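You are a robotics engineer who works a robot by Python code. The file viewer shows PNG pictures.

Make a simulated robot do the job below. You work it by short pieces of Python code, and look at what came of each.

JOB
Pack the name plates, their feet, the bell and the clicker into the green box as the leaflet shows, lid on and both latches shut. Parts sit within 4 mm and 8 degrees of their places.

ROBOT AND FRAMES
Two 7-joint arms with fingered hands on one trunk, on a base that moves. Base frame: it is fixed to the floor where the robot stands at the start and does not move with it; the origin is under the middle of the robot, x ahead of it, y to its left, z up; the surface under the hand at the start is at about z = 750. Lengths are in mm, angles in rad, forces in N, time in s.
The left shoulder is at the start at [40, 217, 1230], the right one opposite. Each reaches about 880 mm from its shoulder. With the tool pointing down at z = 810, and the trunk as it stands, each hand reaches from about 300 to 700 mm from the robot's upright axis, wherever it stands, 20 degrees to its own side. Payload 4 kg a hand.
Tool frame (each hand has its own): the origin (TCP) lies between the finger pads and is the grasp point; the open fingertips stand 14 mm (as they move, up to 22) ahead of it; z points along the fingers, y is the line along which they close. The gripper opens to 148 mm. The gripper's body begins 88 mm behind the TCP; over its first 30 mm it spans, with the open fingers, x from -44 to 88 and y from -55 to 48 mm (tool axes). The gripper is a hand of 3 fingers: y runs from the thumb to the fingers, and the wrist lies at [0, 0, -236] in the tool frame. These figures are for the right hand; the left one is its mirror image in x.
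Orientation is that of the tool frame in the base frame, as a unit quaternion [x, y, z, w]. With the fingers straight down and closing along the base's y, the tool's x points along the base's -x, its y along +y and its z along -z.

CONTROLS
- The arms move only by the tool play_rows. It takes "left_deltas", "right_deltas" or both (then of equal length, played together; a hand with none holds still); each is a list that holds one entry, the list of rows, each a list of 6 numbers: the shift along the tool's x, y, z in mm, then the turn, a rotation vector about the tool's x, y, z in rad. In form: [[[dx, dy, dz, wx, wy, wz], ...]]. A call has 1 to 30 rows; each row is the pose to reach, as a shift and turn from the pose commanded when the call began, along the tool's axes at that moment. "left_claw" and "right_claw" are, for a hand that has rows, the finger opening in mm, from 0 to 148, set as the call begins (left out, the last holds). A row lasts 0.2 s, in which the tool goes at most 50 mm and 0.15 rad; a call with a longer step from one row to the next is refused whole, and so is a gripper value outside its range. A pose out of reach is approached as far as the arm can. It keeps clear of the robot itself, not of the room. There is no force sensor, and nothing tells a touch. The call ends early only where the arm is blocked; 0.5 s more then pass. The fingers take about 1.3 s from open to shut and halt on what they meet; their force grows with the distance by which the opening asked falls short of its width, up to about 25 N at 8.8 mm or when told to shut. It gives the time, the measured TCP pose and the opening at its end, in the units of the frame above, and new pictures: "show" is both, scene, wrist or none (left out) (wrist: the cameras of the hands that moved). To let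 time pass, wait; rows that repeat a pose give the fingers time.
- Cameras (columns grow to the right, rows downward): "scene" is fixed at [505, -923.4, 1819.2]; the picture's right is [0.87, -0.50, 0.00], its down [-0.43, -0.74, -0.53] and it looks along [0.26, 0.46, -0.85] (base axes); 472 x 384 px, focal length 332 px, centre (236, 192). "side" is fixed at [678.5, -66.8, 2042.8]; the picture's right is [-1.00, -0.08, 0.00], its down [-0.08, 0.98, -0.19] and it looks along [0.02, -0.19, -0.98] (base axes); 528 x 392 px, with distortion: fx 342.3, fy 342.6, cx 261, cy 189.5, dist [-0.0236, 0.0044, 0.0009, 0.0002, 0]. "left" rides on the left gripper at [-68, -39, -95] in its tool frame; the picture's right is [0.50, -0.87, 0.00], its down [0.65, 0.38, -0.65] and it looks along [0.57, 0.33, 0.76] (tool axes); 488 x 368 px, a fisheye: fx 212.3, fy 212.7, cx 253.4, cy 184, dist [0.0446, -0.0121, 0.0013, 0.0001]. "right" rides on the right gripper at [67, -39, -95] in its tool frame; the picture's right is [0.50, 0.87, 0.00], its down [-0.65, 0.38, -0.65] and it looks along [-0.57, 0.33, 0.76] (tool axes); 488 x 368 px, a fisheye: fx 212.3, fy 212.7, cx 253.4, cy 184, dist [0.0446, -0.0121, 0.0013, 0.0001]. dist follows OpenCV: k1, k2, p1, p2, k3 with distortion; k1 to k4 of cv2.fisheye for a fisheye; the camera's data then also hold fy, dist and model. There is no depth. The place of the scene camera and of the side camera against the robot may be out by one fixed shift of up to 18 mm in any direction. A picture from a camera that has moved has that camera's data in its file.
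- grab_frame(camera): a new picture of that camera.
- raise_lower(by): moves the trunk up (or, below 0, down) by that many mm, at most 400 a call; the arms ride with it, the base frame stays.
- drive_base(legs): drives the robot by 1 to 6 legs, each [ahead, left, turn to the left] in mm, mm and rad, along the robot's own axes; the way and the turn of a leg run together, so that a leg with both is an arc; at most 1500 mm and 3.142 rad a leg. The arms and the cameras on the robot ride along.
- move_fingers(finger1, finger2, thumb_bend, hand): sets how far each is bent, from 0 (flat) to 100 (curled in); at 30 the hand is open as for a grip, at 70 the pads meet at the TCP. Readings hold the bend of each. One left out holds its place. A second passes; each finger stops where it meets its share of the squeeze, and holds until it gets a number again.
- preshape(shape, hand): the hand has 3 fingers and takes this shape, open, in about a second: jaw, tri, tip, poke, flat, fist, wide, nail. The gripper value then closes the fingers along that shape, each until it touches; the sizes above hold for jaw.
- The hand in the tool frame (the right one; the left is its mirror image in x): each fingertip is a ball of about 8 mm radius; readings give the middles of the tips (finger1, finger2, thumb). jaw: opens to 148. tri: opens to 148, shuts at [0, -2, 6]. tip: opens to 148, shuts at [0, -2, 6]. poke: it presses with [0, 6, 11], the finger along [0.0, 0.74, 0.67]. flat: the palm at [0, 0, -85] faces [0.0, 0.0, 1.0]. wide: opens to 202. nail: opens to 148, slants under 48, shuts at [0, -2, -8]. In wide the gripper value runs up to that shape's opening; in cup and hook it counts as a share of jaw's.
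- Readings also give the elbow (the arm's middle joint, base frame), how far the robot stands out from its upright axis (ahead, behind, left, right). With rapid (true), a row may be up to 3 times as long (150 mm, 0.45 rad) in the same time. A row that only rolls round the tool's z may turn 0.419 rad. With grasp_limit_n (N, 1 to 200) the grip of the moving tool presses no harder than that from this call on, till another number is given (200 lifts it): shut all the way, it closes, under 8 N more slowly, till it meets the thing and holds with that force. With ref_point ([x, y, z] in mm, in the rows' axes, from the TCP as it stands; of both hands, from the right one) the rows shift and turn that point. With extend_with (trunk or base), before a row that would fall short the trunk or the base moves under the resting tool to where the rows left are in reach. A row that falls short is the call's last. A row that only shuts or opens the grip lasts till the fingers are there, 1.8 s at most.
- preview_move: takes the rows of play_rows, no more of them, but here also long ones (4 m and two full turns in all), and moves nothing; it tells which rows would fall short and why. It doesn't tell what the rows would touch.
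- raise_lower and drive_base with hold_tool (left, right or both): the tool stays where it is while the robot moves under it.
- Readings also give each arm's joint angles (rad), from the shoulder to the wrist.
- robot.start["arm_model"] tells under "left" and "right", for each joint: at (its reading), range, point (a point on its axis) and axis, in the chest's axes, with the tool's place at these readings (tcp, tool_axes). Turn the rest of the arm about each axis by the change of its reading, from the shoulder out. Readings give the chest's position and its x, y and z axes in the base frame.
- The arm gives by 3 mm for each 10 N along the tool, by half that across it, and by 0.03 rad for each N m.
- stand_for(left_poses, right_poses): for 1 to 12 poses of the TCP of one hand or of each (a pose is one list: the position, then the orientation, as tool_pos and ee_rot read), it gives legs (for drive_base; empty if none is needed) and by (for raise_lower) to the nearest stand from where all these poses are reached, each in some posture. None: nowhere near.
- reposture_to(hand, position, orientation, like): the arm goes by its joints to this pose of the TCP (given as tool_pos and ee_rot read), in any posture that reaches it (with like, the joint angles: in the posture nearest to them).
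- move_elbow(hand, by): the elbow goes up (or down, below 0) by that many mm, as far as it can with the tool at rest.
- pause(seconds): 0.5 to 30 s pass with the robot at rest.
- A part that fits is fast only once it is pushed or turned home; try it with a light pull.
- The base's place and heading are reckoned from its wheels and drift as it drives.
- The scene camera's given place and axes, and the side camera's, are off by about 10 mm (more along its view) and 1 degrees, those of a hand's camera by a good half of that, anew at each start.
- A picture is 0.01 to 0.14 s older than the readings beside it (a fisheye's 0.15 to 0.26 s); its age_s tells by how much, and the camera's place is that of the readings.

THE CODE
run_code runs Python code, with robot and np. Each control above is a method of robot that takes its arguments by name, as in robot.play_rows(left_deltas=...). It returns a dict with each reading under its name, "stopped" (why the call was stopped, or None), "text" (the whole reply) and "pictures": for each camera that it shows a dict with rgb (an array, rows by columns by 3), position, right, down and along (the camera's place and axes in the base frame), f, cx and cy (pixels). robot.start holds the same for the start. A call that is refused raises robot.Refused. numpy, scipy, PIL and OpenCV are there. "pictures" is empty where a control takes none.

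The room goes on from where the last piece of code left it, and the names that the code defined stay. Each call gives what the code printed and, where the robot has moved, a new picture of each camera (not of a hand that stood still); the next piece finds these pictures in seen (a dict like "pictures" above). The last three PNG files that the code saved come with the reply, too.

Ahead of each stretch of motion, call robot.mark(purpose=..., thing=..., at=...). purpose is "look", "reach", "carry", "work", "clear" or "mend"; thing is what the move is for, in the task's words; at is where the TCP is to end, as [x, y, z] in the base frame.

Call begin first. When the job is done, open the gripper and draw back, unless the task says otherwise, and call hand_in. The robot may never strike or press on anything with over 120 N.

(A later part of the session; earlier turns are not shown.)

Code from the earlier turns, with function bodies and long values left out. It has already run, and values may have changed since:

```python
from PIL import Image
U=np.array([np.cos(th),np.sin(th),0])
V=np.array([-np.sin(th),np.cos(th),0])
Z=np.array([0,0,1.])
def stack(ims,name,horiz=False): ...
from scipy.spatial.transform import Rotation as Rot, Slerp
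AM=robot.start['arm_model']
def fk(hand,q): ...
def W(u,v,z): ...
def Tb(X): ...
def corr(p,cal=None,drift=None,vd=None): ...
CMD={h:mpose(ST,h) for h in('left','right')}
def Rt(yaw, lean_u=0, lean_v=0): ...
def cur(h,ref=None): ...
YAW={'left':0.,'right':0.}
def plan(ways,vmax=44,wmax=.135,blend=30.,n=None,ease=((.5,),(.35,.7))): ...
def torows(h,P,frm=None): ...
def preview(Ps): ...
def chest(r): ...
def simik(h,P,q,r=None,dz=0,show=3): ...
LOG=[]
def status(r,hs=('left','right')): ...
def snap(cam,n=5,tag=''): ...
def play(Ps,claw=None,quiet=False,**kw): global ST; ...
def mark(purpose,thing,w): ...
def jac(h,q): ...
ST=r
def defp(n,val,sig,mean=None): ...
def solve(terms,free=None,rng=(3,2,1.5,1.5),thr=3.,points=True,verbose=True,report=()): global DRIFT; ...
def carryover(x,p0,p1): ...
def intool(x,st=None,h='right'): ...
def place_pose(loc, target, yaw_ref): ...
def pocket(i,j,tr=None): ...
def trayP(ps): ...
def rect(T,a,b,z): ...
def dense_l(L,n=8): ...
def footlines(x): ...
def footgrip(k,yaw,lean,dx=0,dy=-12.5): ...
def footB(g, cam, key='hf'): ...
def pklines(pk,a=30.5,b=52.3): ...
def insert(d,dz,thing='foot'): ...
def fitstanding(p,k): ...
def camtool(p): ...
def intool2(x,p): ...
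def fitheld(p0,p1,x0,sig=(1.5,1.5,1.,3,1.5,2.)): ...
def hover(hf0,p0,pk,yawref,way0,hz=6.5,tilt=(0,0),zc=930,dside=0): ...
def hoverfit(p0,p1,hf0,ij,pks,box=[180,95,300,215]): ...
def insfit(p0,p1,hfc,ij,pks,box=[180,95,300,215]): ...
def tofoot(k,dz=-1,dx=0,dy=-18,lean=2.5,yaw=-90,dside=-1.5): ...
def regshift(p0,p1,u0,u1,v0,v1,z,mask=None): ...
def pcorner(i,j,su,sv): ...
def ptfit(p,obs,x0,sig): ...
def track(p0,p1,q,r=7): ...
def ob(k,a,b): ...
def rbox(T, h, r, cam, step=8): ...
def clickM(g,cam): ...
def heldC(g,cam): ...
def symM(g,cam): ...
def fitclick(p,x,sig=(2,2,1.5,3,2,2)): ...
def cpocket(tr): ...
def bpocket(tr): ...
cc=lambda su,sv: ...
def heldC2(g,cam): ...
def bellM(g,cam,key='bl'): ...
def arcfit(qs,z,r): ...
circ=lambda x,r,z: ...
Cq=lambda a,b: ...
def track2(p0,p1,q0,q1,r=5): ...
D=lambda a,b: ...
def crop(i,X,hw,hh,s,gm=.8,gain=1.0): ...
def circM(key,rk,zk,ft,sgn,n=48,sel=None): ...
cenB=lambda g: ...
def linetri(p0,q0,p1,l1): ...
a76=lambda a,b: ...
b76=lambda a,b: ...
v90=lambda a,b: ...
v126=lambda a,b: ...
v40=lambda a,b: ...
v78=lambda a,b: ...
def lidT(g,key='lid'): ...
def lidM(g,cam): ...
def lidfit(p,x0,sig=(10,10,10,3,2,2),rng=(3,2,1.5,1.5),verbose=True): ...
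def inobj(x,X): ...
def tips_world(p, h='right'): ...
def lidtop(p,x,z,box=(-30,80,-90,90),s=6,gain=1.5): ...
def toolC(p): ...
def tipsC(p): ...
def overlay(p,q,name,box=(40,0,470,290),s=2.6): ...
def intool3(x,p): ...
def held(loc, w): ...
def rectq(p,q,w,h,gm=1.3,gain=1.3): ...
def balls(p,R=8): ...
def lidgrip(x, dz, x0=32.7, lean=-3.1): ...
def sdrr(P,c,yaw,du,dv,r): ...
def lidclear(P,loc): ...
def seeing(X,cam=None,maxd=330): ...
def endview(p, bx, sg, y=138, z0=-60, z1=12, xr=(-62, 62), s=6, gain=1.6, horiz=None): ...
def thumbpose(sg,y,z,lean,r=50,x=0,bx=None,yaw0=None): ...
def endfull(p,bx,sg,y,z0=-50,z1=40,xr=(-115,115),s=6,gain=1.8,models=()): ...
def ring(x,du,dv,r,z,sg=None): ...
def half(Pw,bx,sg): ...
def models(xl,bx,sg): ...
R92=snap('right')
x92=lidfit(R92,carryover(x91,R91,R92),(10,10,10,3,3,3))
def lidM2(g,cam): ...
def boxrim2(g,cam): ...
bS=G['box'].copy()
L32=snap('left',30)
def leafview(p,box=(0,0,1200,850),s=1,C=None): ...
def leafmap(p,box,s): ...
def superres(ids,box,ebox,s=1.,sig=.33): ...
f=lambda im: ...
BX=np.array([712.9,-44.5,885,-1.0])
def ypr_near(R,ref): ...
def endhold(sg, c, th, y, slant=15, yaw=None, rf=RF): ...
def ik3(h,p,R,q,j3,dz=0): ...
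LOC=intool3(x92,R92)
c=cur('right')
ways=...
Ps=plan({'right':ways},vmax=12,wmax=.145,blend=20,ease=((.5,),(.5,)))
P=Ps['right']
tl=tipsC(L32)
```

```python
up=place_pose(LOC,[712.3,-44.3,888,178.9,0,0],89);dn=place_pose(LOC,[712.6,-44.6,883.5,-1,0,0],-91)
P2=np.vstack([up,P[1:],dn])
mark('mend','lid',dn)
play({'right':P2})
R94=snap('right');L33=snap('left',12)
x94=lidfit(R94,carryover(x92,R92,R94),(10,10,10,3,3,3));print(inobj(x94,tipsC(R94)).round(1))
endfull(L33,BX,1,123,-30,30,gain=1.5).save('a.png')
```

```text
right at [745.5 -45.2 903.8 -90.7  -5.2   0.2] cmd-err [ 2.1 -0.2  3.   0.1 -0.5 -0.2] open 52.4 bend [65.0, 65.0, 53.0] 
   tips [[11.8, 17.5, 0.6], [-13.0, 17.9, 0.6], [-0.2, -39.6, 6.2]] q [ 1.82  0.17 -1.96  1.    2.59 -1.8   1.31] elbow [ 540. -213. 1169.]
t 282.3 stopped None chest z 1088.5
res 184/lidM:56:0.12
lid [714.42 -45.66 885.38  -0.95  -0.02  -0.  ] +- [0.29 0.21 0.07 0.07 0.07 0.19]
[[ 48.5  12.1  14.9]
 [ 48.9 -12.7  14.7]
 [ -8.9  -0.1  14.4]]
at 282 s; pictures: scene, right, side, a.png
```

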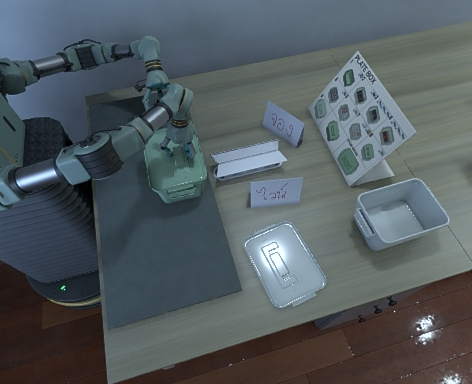

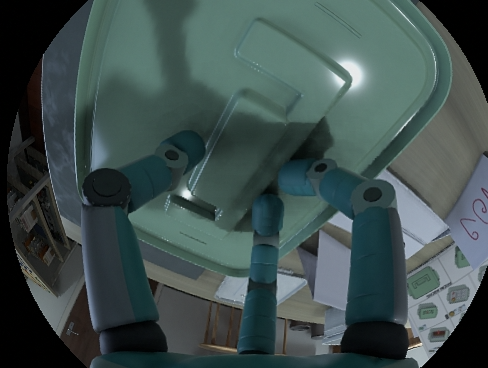

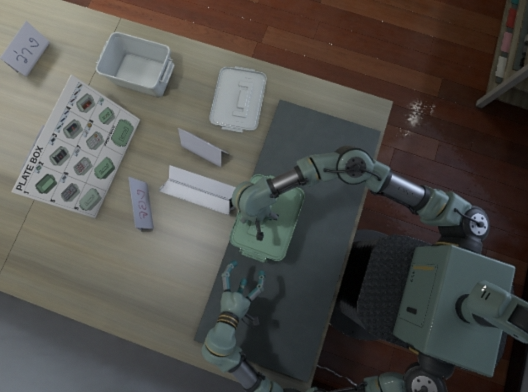

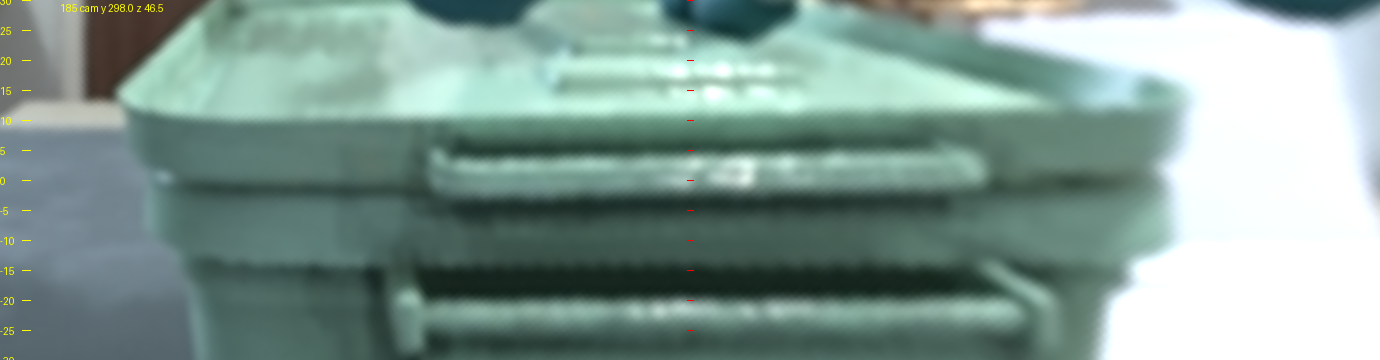

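```python
def endpose(sg,c,th,y,ref,**k):
    p,R=endhold(sg,c,th,y,**k);return np.r_[Tb(p),ypr_near(R,ref)]
c_,Rc=chest(ST)
def sweep(q0,q1,n=11):
    for t in np.linspace(0,1,n):
        q=q0+(q1-q0)*t;p,R,pts=fk('right',q);P_=c_+Rc@p;Rw=Rc@R
        ex=np.array([P_+Rw@np.array(a) for a in [(57,33,14),(-57,33,14),(0,-66,14),(87,-50,-95),(0,-90,-20),(75,45,-20),(-75,45,-20)]])
        print('%.1f'%t,Tb(P_).round(),(np.array([U,V,Z])@Rw[:,2]).round(2),'zmin %.0f'%ex[:,2].min(),'elbow',Tb(c_+Rc@pts[3]).round())
for w0,c1,y1 in (([735,-170,975,-60,0,10],[712.9,-44.5,990],215),([725,-230,960,-45,0,25],[712.9,-44.5,960],215)):
    q0=simik('right',plan({'right':[cur('right')+[0,0,30,0,0,0],w0]})['right'],ST['right_joint angles'],show=0)
    p,R=endhold(-1,c1,0,y1);q1,e,el=ik3('right',p,R,[1.2,.8,-1.4,1,-.9,1.7,.85],-1.4);print(q0.round(2),q1.round(2),e,Tb(p).round())
    sweep(q0,q1)
```

```text
[ 1.86  0.57 -1.74  1.21  2.54 -1.88  0.7 ] [ 1.38  0.87 -1.4   0.76 -1.05  2.03  0.79] 0.013648690808210517 [ 709. -274.  960.]
0.0 [ 735. -170.  975.] [-0.    0.17 -0.98] zmin 956 elbow [ 493. -348. 1178.]
0.1 [ 821. -190.  974.] [ 0.33  0.2  -0.92] zmin 937 elbow [ 492. -358. 1163.]
0.2 [ 901. -224.  999.] [ 0.65  0.18 -0.74] zmin 945 elbow [ 489. -367. 1147.]
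0.3 [ 957. -260. 1046.] [ 0.87  0.15 -0.47] zmin 976 elbow [ 485. -377. 1132.]
0.4 [ 981. -282. 1099.] [ 0.97  0.18 -0.16] zmin 1014 elbow [ 481. -386. 1118.]
0.5 [ 975. -283. 1139.] [0.95 0.3  0.09] zmin 1048 elbow [ 475. -395. 1104.]
0.6 [ 945. -266. 1150.] [0.84 0.5  0.22] zmin 1060 elbow [ 468. -404. 1091.]
0.7 [ 898. -244. 1126.] [0.67 0.72 0.2 ] zmin 1031 elbow [ 461. -412. 1078.]
0.8 [ 840. -234. 1074.] [0.46 0.88 0.06] zmin 988 elbow [ 453. -421. 1066.]
0.9 [ 776. -245. 1012.] [ 0.24  0.96 -0.12] zmin 928 elbow [ 444. -429. 1055.]
1.0 [ 709. -274.  960.] [ 0.02  0.97 -0.26] zmin 878 elbow [ 434. -437. 1045.]
[ 1.71  0.77 -1.55  1.18  2.62 -1.87  0.24] [ 1.32  0.85 -1.4   0.72 -1.06  2.04  0.72] 0.010714651729273328 [ 709. -274.  930.]
0.0 [ 725. -230.  960.] [-0.    0.42 -0.91] zmin 928 elbow [ 461. -410. 1131.]
0.1 [ 809. -264.  950.] [ 0.34  0.35 -0.87] zmin 908 elbow [ 460. -412. 1120.]
0.2 [ 885. -314.  966.] [ 0.65  0.21 -0.73] zmin 911 elbow [ 459. -414. 1110.]
0.3 [ 940. -360. 1007.] [ 0.87  0.09 -0.48] zmin 938 elbow [ 458. -416. 1099.]
0.4 [ 966. -383. 1059.] [ 0.98  0.06 -0.18] zmin 975 elbow [ 456. -418. 1089.]
0.5 [ 965. -375. 1103.] [0.98 0.17 0.08] zmin 1014 elbow [ 454. -420. 1079.]
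0.6 [ 941. -340. 1118.] [0.89 0.39 0.22] zmin 1022 elbow [ 451. -422. 1069.]
0.7 [ 899. -297. 1096.] [0.73 0.65 0.21] zmin 993 elbow [ 449. -425. 1059.]
0.8 [ 843. -267. 1044.] [0.52 0.85 0.07] zmin 953 elbow [ 445. -427. 1049.]
0.9 [ 777. -259.  982.] [ 0.27  0.96 -0.12] zmin 899 elbow [ 442. -429. 1040.]
1.0 [ 709. -274.  930.] [ 0.02  0.97 -0.26] zmin 848 elbow [ 438. -431. 1031.]
at 282 s; pictures: none, as the robot has not moved
```

```python
def sweep2(q0,q1):
    Pp=[];zs=[]
    for t in np.linspace(0,1,21):
        q=q0+(q1-q0)*t;p,R,pts=fk('right',q);P_=c_+Rc@p;Rw=Rc@R;Pp.append(P_)
        zs.append(min((P_+Rw@np.array(a))[2] for a in [(57,33,14),(-57,33,14),(0,-66,14),(87,-50,-95),(0,-90,-20),(75,45,-20),(-75,45,-20)]))
    Pp=np.array(Pp);d=Pp[-1]-Pp[0];t=np.clip((Pp-Pp[0])@d/(d@d),0,1);dev=np.linalg.norm(Pp-Pp[0]-t[:,None]*d,axis=1)
    print('dev %.0f sink %.0f zmin %.0f'%(dev.max(),min(Pp[0,2],Pp[-1,2])-Pp[:,2].min(),min(zs)),np.array([Tb(a) for a in Pp[::4]]).round().tolist())
for w0,w1 in (([815,-215,985,-60,32,12],[800,-270,1010,0,25,72]),([850,-215,1000,-60,42,12],[790,-270,1000,0,22,72]),([850,-215,1000,-60,42,12],[760,-275,985,0,14,74]),([880,-215,1020,-60,52,12],[712,-275,960,-1,1,75])):
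    q0=simik('right',plan({'right':[cur('right')+[0,0,30,0,0,0],w0]})['right'],ST['right_joint angles'],show=0)
    q1,e,el=ik3('right',W(*w1[:3]),Rt(*w1[3:]),[1.2,.8,-1.4,1,-.9,1.7,.85],-1.4);print(q0.round(2),q1.round(2),round(e,2),el.round())
    sweep2(q0,q1)
```

```text
[ 1.8   0.78 -1.67  1.46  1.89 -1.28  0.55] [ 1.47  0.81 -1.4   0.69 -0.86  1.65  0.8 ] 0.0 [ 453. -420. 1068.]
dev 221 sink 0 zmin 932 [[815.0, -215.0, 985.0], [923.0, -257.0, 1070.0], [954.0, -280.0, 1155.0], [927.0, -266.0, 1177.0], [873.0, -250.0, 1114.0], [800.0, -270.0, 1010.0]]
[ 1.79  0.77 -1.67  1.45  1.68 -1.1   0.55] [ 1.46  0.81 -1.4   0.69 -0.89  1.69  0.8 ] 0.0 [ 452. -421. 1064.]
dev 197 sink 0 zmin 922 [[850.0, -215.0, 1000.0], [934.0, -249.0, 1088.0], [948.0, -261.0, 1160.0], [916.0, -249.0, 1164.0], [862.0, -242.0, 1096.0], [790.0, -270.0, 1000.0]]
[ 1.79  0.77 -1.67  1.45  1.68 -1.1   0.55] [ 1.43  0.82 -1.4   0.67 -0.96  1.87  0.76] 0.0 [ 449. -424. 1057.]
dev 193 sink 0 zmin 905 [[850.0, -215.0, 1000.0], [935.0, -248.0, 1090.0], [945.0, -258.0, 1160.0], [904.0, -243.0, 1155.0], [841.0, -241.0, 1078.0], [760.0, -275.0, 985.0]]
[ 1.77  0.77 -1.68  1.45  1.46 -0.93  0.6 ] [ 1.38  0.85 -1.4   0.72 -1.07  2.07  0.76] 0.02 [ 440. -431. 1045.]
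dev 139 sink 0 zmin 878 [[880.0, -215.0, 1020.0], [938.0, -231.0, 1105.0], [926.0, -227.0, 1150.0], [872.0, -215.0, 1120.0], [797.0, -228.0, 1037.0], [712.0, -275.0, 960.0]]
at 282 s; pictures: none, as the robot has not moved
```

```python
w0=[862,-215,1010,-60,47,12];w1=[712,-275,960,-1,1.3,75]
c=cur('right')
Ps=plan({'right':[c+[0,0,42,0,0,0],w0]},vmax=44,wmax=.14,blend=30,ease=((.15,.4,.8),(.6,)))
q0=simik('right',Ps['right'],ST['right_joint angles'],show=0)
q1,e,el=ik3('right',W(*w1[:3]),Rt(*w1[3:]),[1.2,.8,-1.4,1,-.9,1.7,.85],-1.4);sweep2(q0,q1)
print(Ps['right'][:5].round())
mark('clear','lid',w0)
play(Ps,{'right':76})
q0=np.array(ST['right_joint angles']);c_,Rc=chest(ST);sweep2(q0,q1)
L34=snap('left',8);endfull(L34,BX,1,123,-30,30,gain=1.5).save('a.png')
```

```text
dev 158 sink 0 zmin 878 [[862.0, -215.0, 1010.0], [933.0, -237.0, 1097.0], [928.0, -236.0, 1152.0], [876.0, -221.0, 1128.0], [800.0, -229.0, 1043.0], [712.0, -275.0, 960.0]]
[[743. -45. 907. -91.  -5.   0.]
 [744. -45. 923. -91.  -5.   0.]
 [752. -57. 948. -89.  -1.   1.]
 [766. -78. 956. -85.   5.   3.]
 [781. -99. 964. -81.  12.   4.]]
right at [ 862.8 -214.2 1009.3  -59.8   47.1   12. ] cmd-err [ 0.8  0.8 -0.7  0.2  0.1  0. ] open 77.1 bend [49.0, 49.0, 49.0] 
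   tips [[40.6, 23.0, 5.8], [-39.5, 22.0, 5.6], [0.5, -45.8, 5.7]] q [ 1.73  0.78 -1.56  1.49  1.54 -1.12  0.6 ] elbow [ 457. -414. 1127.]
t 285.9 stopped None chest z 1084.1
dev 159 sink 0 zmin 874 [[858.0, -211.0, 1012.0], [932.0, -238.0, 1096.0], [930.0, -241.0, 1151.0], [879.0, -224.0, 1127.0], [802.0, -231.0, 1039.0], [711.0, -276.0, 955.0]]
at 286 s; pictures: scene, right, side, a.png
```

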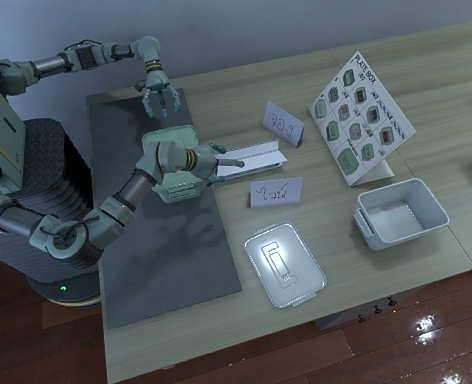

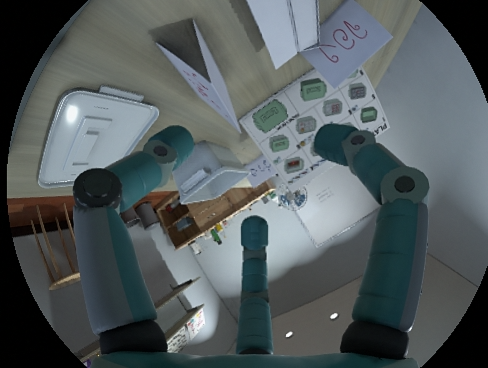

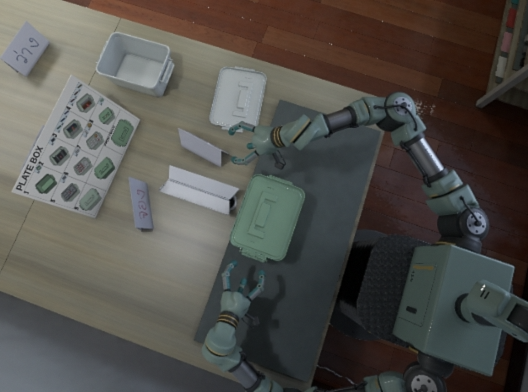

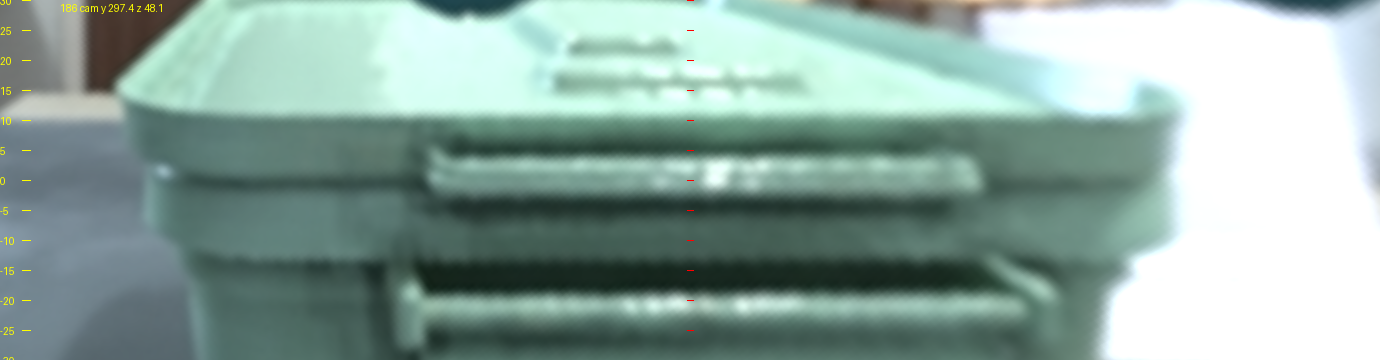

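```python
R95=snap('right',24);D80=snap('side',12)
im=leafview(R95,(-40,-20,1240,920),1.1);lo,hi=np.percentile(im,[2,97]);Image.fromarray((np.clip((im-lo)/(hi-lo),0,1)*255).astype(np.uint8)).save('a.png')
print(np.linalg.norm(corr(R95)['position']-W(1352,25,819)))
```

```text
677.4323188506914
at 286 s; pictures: a.png
```

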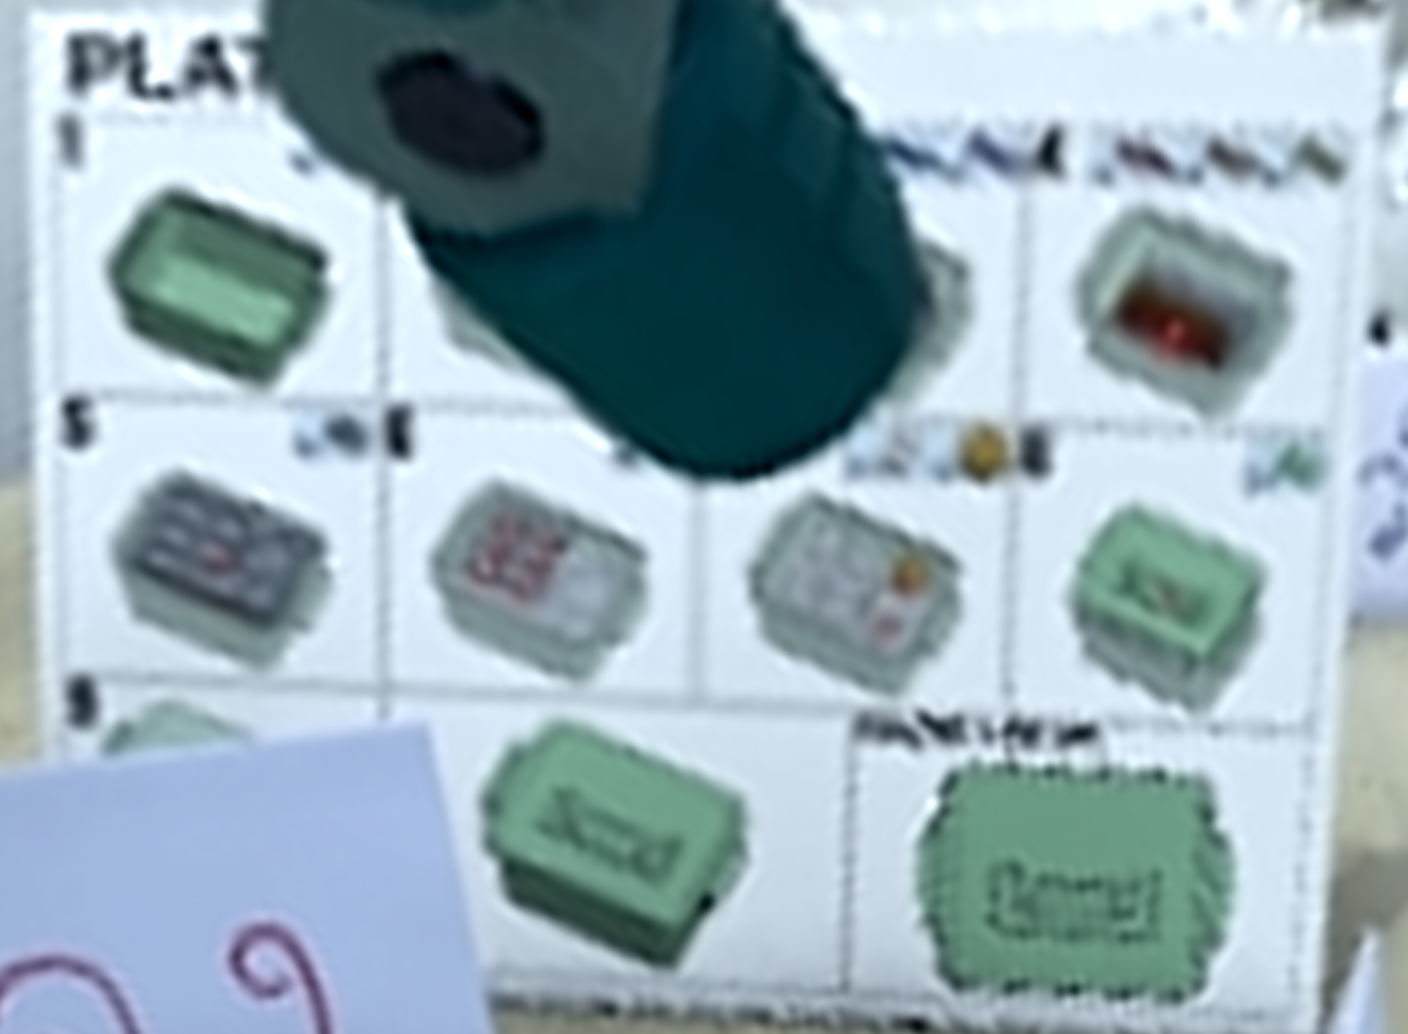

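```python
q1,e,el=ik3('right',W(*w1[:3]),Rt(*w1[3:]),q1,-1.4);print(q1.round(2),e,el)
mark('reach','lid',w1)
ST=robot.reposture_to(hand='right',position=[float(a) for a in W(*w1[:3])],orientation=[float(a) for a in Rot.from_matrix(Rt(*w1[3:])).as_quat()],like=[float(a) for a in q1])
CMD['right']=(W(*w1[:3]),Rt(*w1[3:]));YAW['right']=w1[3];LOG.append({a:b for a,b in ST.items() if a!='pictures'})
status(ST,['right','left']);print(ST['text'][:300])
R96=snap('right',8)
```

```text
[ 1.39  0.86 -1.4   0.73 -1.06  2.06  0.78] 0.02366736257943103 [ 437.90821356 -434.29844571 1042.85862983]
right at [ 712.5 -275.6  959.2   -0.8    1.2   75.2] cmd-err [ 0.5 -0.6 -0.8  0.2 -0.1  0.2] open 77.1 bend [49.0, 49.0, 49.0] 
   tips [[40.6, 23.0, 5.8], [-39.5, 22.0, 5.6], [0.5, -45.8, 5.7]] q [ 1.68  0.84 -2.17  0.79 -0.5   1.97  0.58] elbow [ 443. -437. 1096.]
left at [717.4 153.2 908.9 179.   -0.9 -55. ] cmd-err [ 0.2 -0.5  1.5 -0.   0.  -0. ] open 83.6 bend [47.0, 47.0, 48.0] 
   tips [[-43.3, 25.3, 5.2], [42.8, 25.2, 5.6], [-0.4, -50.6, 5.9]] q [ 1.16  0.67 -0.92  1.37 -1.63  1.59  1.64] elbow [468. 460. 980.]
t 291.4 stopped None chest z 1084.0
t: 291.4
left_tool_pos: [733.2, -24.9, 908.9]
left_ee_rot: [0.879, -0.116, -0.06, 0.458]
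left_opening: 83.6
left_shape: jaw
left_bend: [47.0, 47.0, 48.0]
left_fingertips: [[-43.3, 25.3, 5.2], [42.8, 25.2, 5.6], [-0.4, -50.6, 5.9]]
left_joint angles: [1.155, 0.674, -0.925, 1.367, -1.634, 1.593, 1.637
at 291 s; pictures: scene, right, side
```

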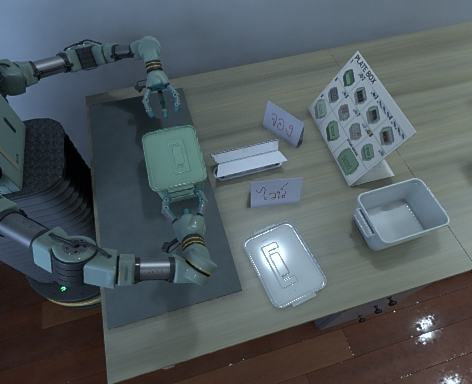

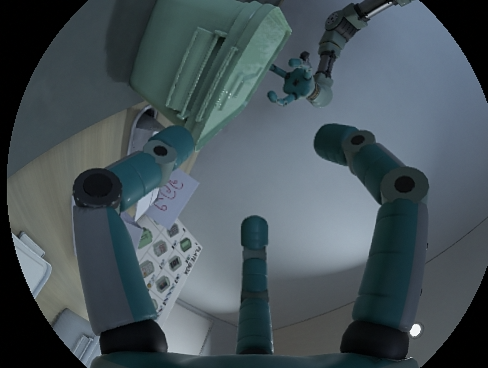

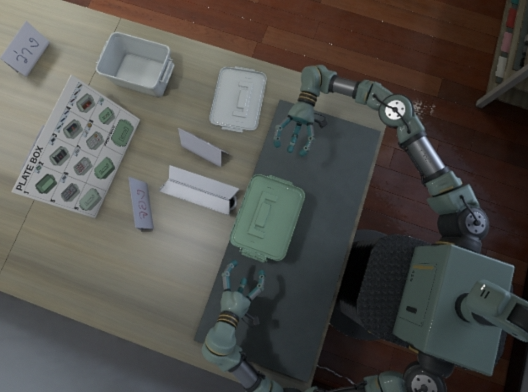

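```python
defp('lid',[712,-40,885,-1,0,0],[6,6,.01,2,0,0]);solve([(D80,lidM,['lid'])],free=['lid'],points=False,thr=5,rng=(2,1.5,1));print('box',bS.round(2))
LID2=np.array([712.0,-45.3,885,-.7,0,0])
stack([endfull(R96,BX,-1,123,-30,30,gain=1.5,models=models(LID2,BX,-1)),endfull(L34,BX,1,123,-30,30,gain=1.5,models=models(LID2,BX,1))],'a.png',False)
def rollpath(c0,c1,y,n_up=3,n=23,**k):
    out={}
    th=np.r_[np.zeros(n_up),np.linspace(0,180,n+1)[1:]]
    z=np.r_[c0[2]+np.array([5,16,32])[:n_up],[0]*n]
    for i in range(n_up,len(th)):
        t=th[i]/180;z[i]=(c0[2]+32)*(1-t)+c1[2]*t+92*np.sin(np.radians(th[i]))**.85
    for sg,h in((1,'left'),(-1,'right')):
        ref=180 if sg>0 else 0;P=[]
        for a,b in zip(th,z):
            t=a/180;w=endpose(sg,[c0[0]*(1-t)+c1[0]*t,c0[1]*(1-t)+c1[1]*t,b],a,y,ref,**k);ref=w[3];P.append(w)
        out[h]=np.array(P)
    print('clear',np.round(z-885-97*np.sin(np.radians(th))-7.5*np.abs(np.cos(np.radians(th)))).tolist())
    return out
PR=rollpath([712,-45.3,892.5],[712.9,-44.5,905],133)
for h,sg in(('left',1),('right',-1)):
    s=endpose(sg,[712,-45.3,892.5],0,136,180 if sg>0 else 0)
    q=simik(h,np.linspace(cur(h),s,8),ST[h+'_joint angles'],show=7);simik(h,PR[h],q,show=6)
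    e=endpose(sg,[712.9,-44.5,879],180,133,PR[h][-1][3])
    r=robot.preview_move(**{h+'_deltas':[torows(h,np.vstack([np.linspace(cur(h),s,3)[1:],PR[h],e]))]});print(r['text'])
```

```text
res 188/lidM:72:0.18
lid [710.92 -42.5  885.    -0.65   0.     0.  ] +- [0.19 0.35 0.01 0.17 0.   0.  ]
box [712.22 -40.25 885.    -0.96]
clear [5.0, 16.0, 32.0, 35.0, 35.0, 34.0, 32.0, 30.0, 29.0, 27.0, 26.0, 25.0, 25.0, 25.0, 24.0, 22.0, 21.0, 20.0, 20.0, 20.0, 19.0, 19.0, 19.0, 19.0, 17.0, 13.0]
0 [717. 154. 907. 179.  -1. -55.] [ 1.16  0.66 -0.93  1.34 -1.63  1.6   1.62] elbow [473. 459. 979.] err 0.0
7 [715. 105. 862. 179.  -1. -75.] [ 0.91  0.54 -0.77  1.23 -1.43  1.46  1.41] elbow [455. 423. 901.] err 0.0
0 [715. 102. 867. 179.  -1. -75.] [ 0.91  0.54 -0.77  1.24 -1.43  1.45  1.43] elbow [456. 423. 902.] err 0.0
6 [730. 102. 948. 155.   9. -77.] [ 0.94  0.57 -0.67  1.42 -1.48  1.31  1.2 ] elbow [458. 435. 917.] err 0.0
12 [ 745.  102. 1000.  115.   21.  -85.] [ 0.88  0.53 -0.53  1.5  -1.47  1.16  0.52] elbow [452. 427. 900.] err 0.0
18 [ 740.  102. 1006.   67.   19.  -97.] [ 0.79  0.43 -0.39  1.44 -1.36  1.21 -0.47] elbow [444. 397. 866.] err 0.0
24 [ 720.  103.  953.    9.    2. -105.] [ 0.75  0.35 -0.36  1.19 -1.31  1.55 -1.69] elbow [442. 370. 849.] err 0.0
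25 [ 715.  103.  935.   -1.   -2. -105.] [ 0.75  0.34 -0.38  1.12 -1.31  1.63 -1.92] elbow [444. 366. 849.] err 0.0
every row is in reach
left fingertips at the last pose, as now bent (base frame): [[758.0, -95.0, 888.0], [674.0, -73.0, 888.0], [721.0, -65.0, 960.0]]
0 [ 712. -275.  960.   -1.    1.   75.] [ 1.66  0.82 -2.17  0.74 -0.51  2.01  0.57] elbow [ 448. -429. 1092.] err 0.0
7 [ 709. -196.  862.   -1.    1.   75.] [ 1.51  0.78 -2.13  0.95 -0.32  1.62  0.61] elbow [ 457. -416. 1051.] err 0.0
0 [ 709. -193.  867.   -1.    1.   75.] [ 1.52  0.78 -2.14  0.97 -0.31  1.6   0.62] elbow [ 456. -418. 1055.] err 0.0
6 [ 725. -193.  948.   23.   12.   76.] [ 1.63  0.91 -1.99  1.18 -0.29  1.35  0.36] elbow [ 426. -450. 1086.] err 0.0
12 [ 740. -193. 1000.   63.   24.   84.] [ 1.5   0.99 -1.7   1.27 -0.25  1.19 -0.33] elbow [ 406. -466. 1066.] err 0.0
18 [ 735. -192. 1006.  111.   23.   96.] [ 1.26  0.94 -1.41  1.2  -0.27  1.33 -1.22] elbow [ 408. -457. 1017.] err 0.0
24 [ 714. -192.  953.  169.    6.  105.] [ 1.08  0.78 -1.23  0.91 -0.54  1.8  -2.24] elbow [ 431. -415.  961.] err 0.0
25 [ 710. -192.  935.  179.    2.  105.] [ 1.06  0.73 -1.21  0.82 -0.63  1.92 -2.45] elbow [ 439. -402.  952.] err 0.0
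every row is in reach
right fingertips at the last pose, as now bent (base frame): [[684.0, -357.0, 889.0], [607.0, -336.0, 889.0], [641.0, -364.0, 955.0]]
at 291 s; pictures: scene, side, a.png
```

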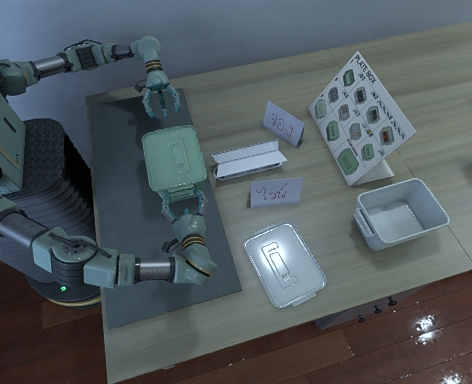

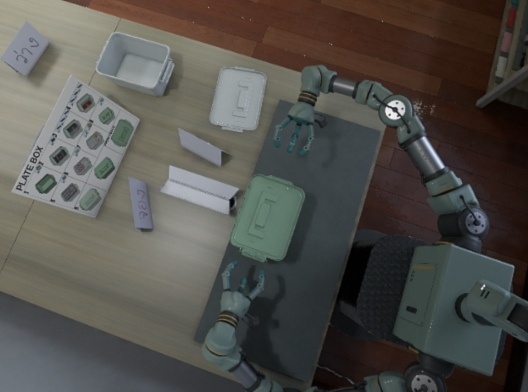

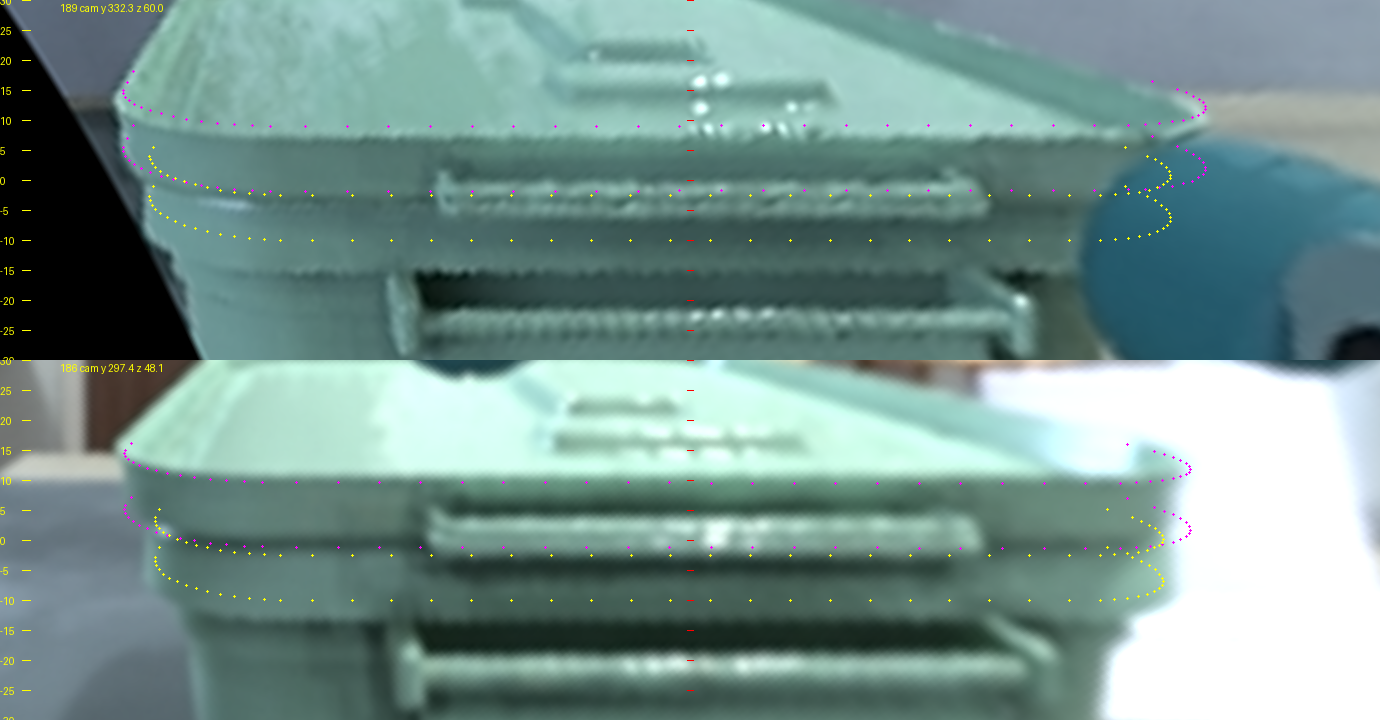

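```python
LID2=np.array([711.0,-46,885,-.8,0,0]);C0=np.array([711.0,-46,892.3])
sl=endpose(1,C0,0,144,180,yaw=-.8);sr=endpose(-1,C0,0,144,0,yaw=-.8)
mark('reach','lid',sl)
ST=robot.move_elbow(hand='left',by=110);status(ST,['left'])
Ps=plan({'left':[endpose(1,C0+[0,0,4],0,160,180,yaw=-.8),sl],'right':[endpose(-1,C0+[0,0,8],0,165,0,yaw=-.8),sr]},vmax=30,blend=15)
q=simik('left',Ps['left'],ST['left_joint angles'],show=9);simik('left',PR['left'],q,show=9)
play(Ps,{'left':116,'right':116})
R97=snap('right',10);L35=snap('left',10)
```

```text
left at [717.6 153.4 908.9 179.1  -1.  -54.9] cmd-err [ 0.4 -0.3  1.5  0.1 -0.   0.1] open 83.6 bend [47.0, 47.0, 48.0] 
   tips [[-43.3, 25.3, 5.2], [42.8, 25.2, 5.6], [-0.4, -50.6, 5.9]] q [ 1.59  0.75 -1.75  1.36 -0.9   1.16  1.47] elbow [ 477.  478. 1089.]
t 293.3 stopped None chest z 1090.1
0 [717. 150. 902. 179.  -1. -58.] [ 1.54  0.75 -1.73  1.34 -0.86  1.16  1.43] elbow [ 477.  479. 1077.] err 0.0
5 [713. 112. 862. 179.  -1. -75.] [ 1.25  0.69 -1.54  1.24 -0.65  1.14  1.14] elbow [475. 461. 996.] err 0.0
0 [715. 102. 867. 179.  -1. -75.] [ 1.26  0.67 -1.54  1.24 -0.65  1.12  1.16] elbow [480. 456. 998.] err 0.0
9 [740. 102. 979. 136.  16. -80.] [ 1.24  0.76 -1.27  1.49 -0.75  0.82  0.64] elbow [ 461.  485. 1007.] err 0.0
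18 [ 740.  102. 1006.   67.   19.  -97.] [ 0.92  0.63 -0.79  1.44 -0.85  0.95 -0.66] elbow [447. 450. 920.] err 0.0
25 [ 715.  103.  935.   -1.   -2. -105.] [ 0.81  0.45 -0.65  1.12 -1.01  1.51 -2.01] elbow [448. 396. 875.] err 0.0
left at [713.4 113.5 862.6 179.1  -1.2 -74.9] cmd-err [ 0.2  1.1  0.6 -0.1 -0.2  0.1] open 115.5 bend [39.0, 39.0, 39.0] 
   tips [[-57.1, 32.9, 6.2], [56.8, 32.6, 6.3], [-0.8, -66.9, 5.7]] q [ 1.25  0.7  -1.53  1.26 -0.65  1.14  1.15] elbow [470. 464. 998.]
right at [ 710.1 -205.2  863.4   -0.9    1.1   74.7] cmd-err [ 1.3 -0.9  1.4 -0.1  0.  -0.3] open 114.1 bend [39.0, 39.0, 40.0] 
   tips [[57.4, 32.9, 5.4], [-56.6, 32.7, 6.1], [-0.6, -66.3, 5.5]] q [ 1.48  0.8  -2.08  0.95 -0.38  1.63  0.62] elbow [ 453. -424. 1054.]
t 295.8 stopped None chest z 1090.2
at 296 s; pictures: scene, right, left, side
```

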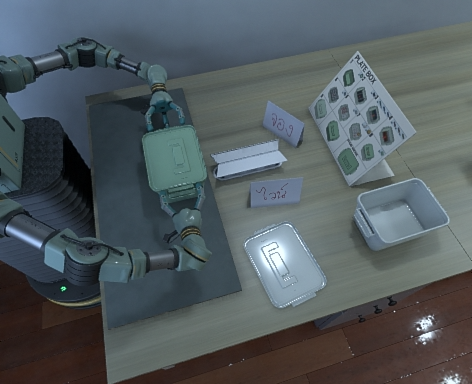

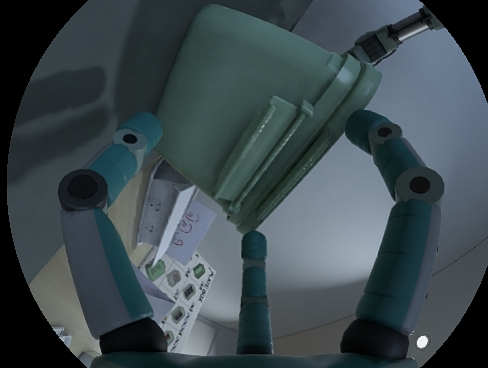

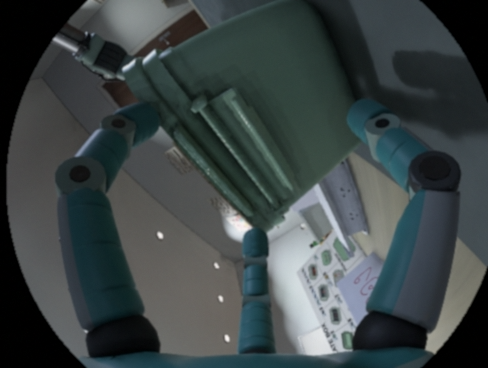

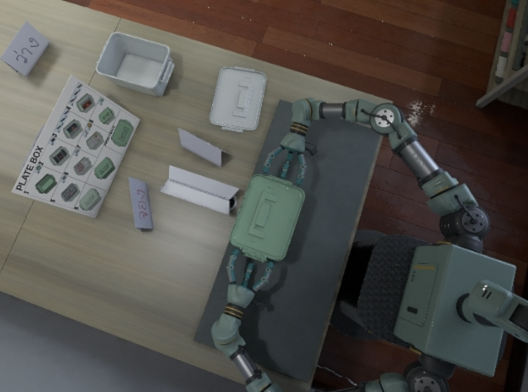

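```python
for p in (L35,R97): print(inobj(LID2,tipsC(p)).round(1), inobj([*BX,0,0],corr(p)['position']).round(1))
stack([endfull(R97,BX,-1,128,-50,30,gain=2.2,models=models(LID2,BX,-1)),endfull(L35,BX,1,128,-50,30,gain=2.2,models=models(LID2,BX,1))],'a.png',False)
stack([endview(R97,BX,-1,138,-48,18,(-62,62),10,2.4),endview(L35,BX,1,138,-48,18,(-62,62),10,2.4)],'b.png',False)
```

```text
[[-56.5 145.2   7.7]
 [ 57.4 145.2   7.5]
 [ -0.1 171.8 -88.5]] [-66.  259.  -33.2]
[[ -56.5 -146.8    9.2]
 [  57.5 -146.2    8.8]
 [   1.4 -172.7  -86.6]] [ -69.2 -263.7  -34.2]
at 296 s; pictures: a.png, b.png
```

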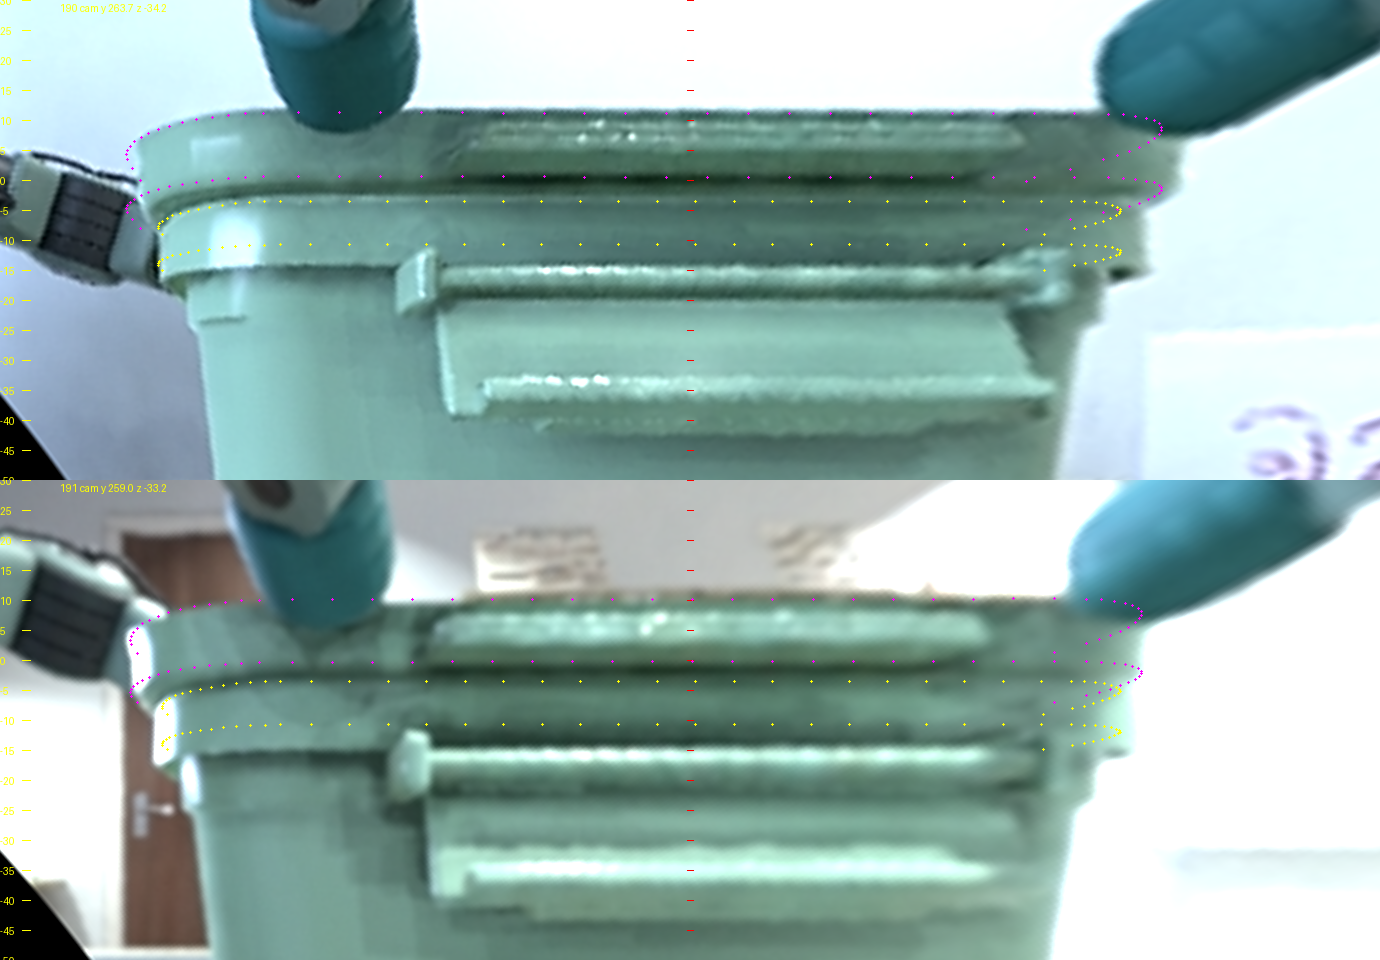

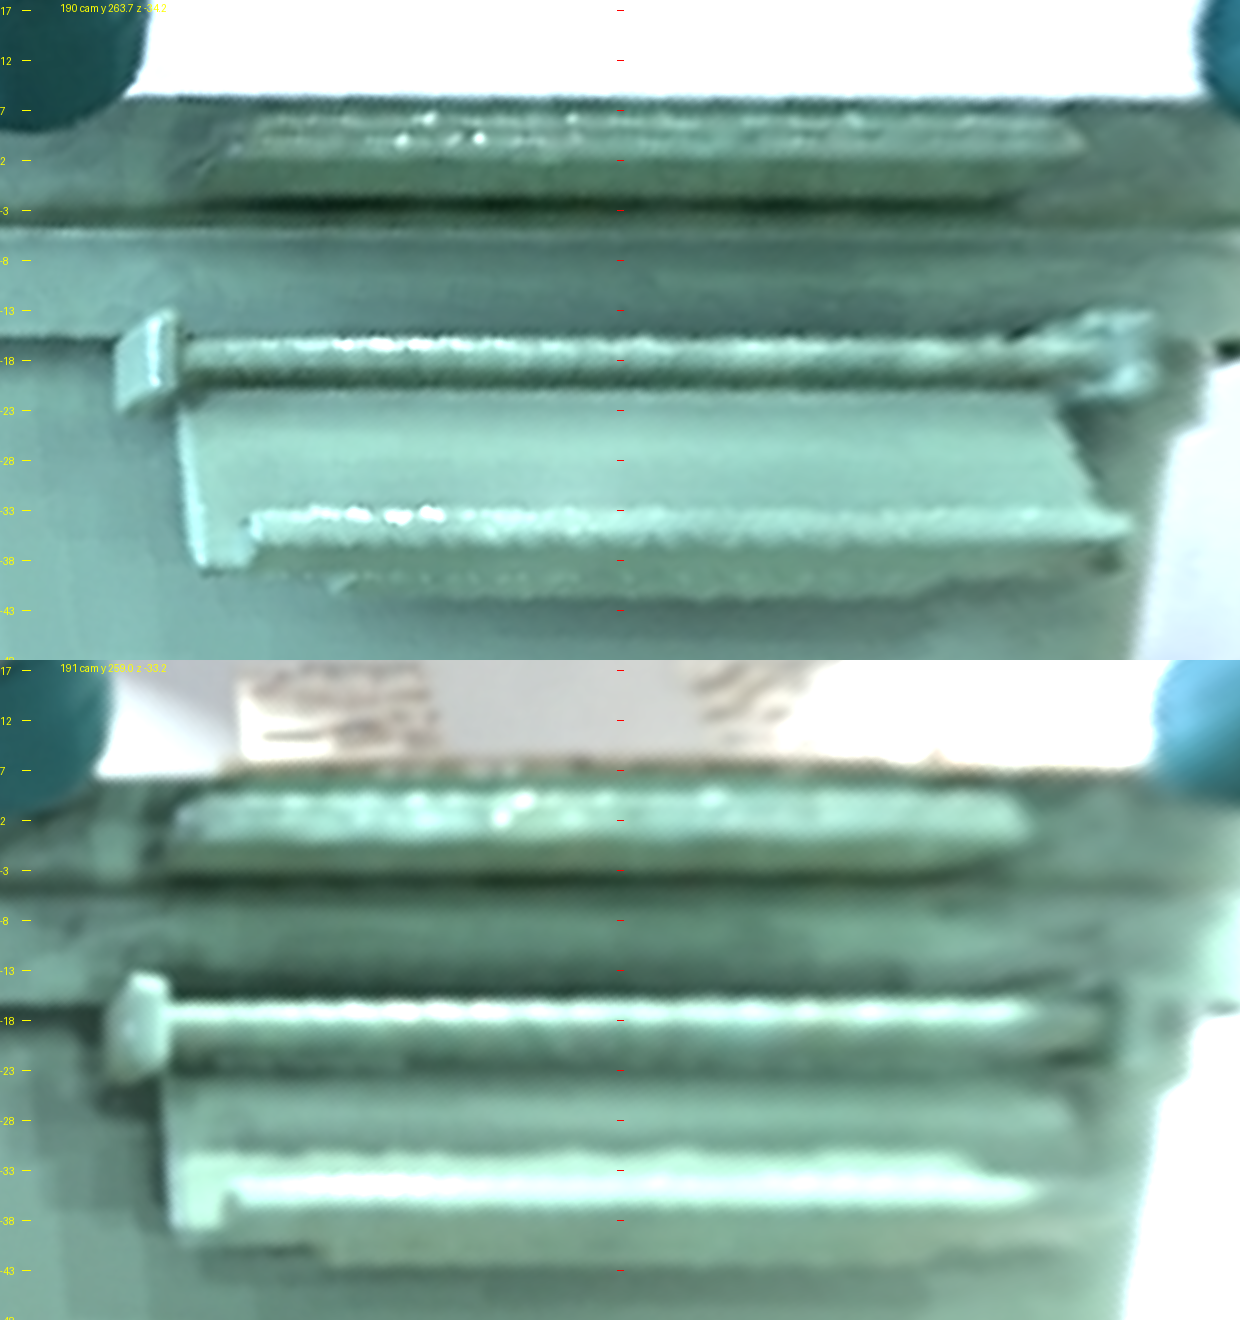

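```python
OFF={'left':np.array([0,0,-3.]),'right':np.array([4.3,0,-3.])};YQ={'left':130.,'right':128.8};SG={'left':1,'right':-1};REF={'left':180,'right':0}
Ps={h:np.array([endpose(SG[h],C0+OFF[h]*f,0,y,REF[h],yaw=-.6) for f,y in((.85,141),(1,136),(1,132.5+YQ[h]-130),(1,YQ[h]))]) for h in SG}
mark('reach','lid',Ps['right'][-1])
play(Ps)
R98=snap('right',10);L36=snap('left',10)
for p in (L36,R98): print(inobj(LID2,tipsC(p)).round(1))
stack([endfull(R98,BX,-1,128,-50,30,gain=2.2),endfull(L36,BX,1,128,-50,30,gain=2.2)],'a.png',False)
overlay(R97,R98,'b.png',(40,0,470,300));overlay(L35,L36,'c.png',(40,0,470,300))
```

```text
left at [714.2 105.5 859.8 179.3  -0.9 -75.3] cmd-err [ 1.7  7.2  0.8 -0.1 -0.1 -0.3] open 114.4 bend [39.0, 39.0, 39.0] 
   tips [[-58.3, 32.3, 5.9], [57.5, 32.6, 5.7], [-0.8, -66.9, 5.7]] q [ 1.24  0.69 -1.52  1.26 -0.65  1.11  1.15] elbow [473. 460. 994.]
right at [ 712.5 -196.4  859.    -0.8    1.    75.6] cmd-err [-1.3 -7.2  0.  -0.2  0.2  0.6] open 114.5 bend [39.0, 39.0, 39.0] 
   tips [[57.0, 32.2, 5.1], [-58.3, 33.1, 5.3], [-0.6, -66.3, 5.5]] q [ 1.46  0.78 -2.06  0.93 -0.37  1.63  0.62] elbow [ 455. -413. 1046.]
t 297.2 stopped None chest z 1090.2
[[-57.5 136.8   5.9]
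 [ 58.3 137.6   6.7]
 [  0.2 162.3 -89.8]]
[[ -52.1 -136.3    3.8]
 [  63.2 -135.9    4.3]
 [   5.2 -160.6  -91.8]]
at 297 s; pictures: scene, right, left, side, a.png, b.png, c.png
```

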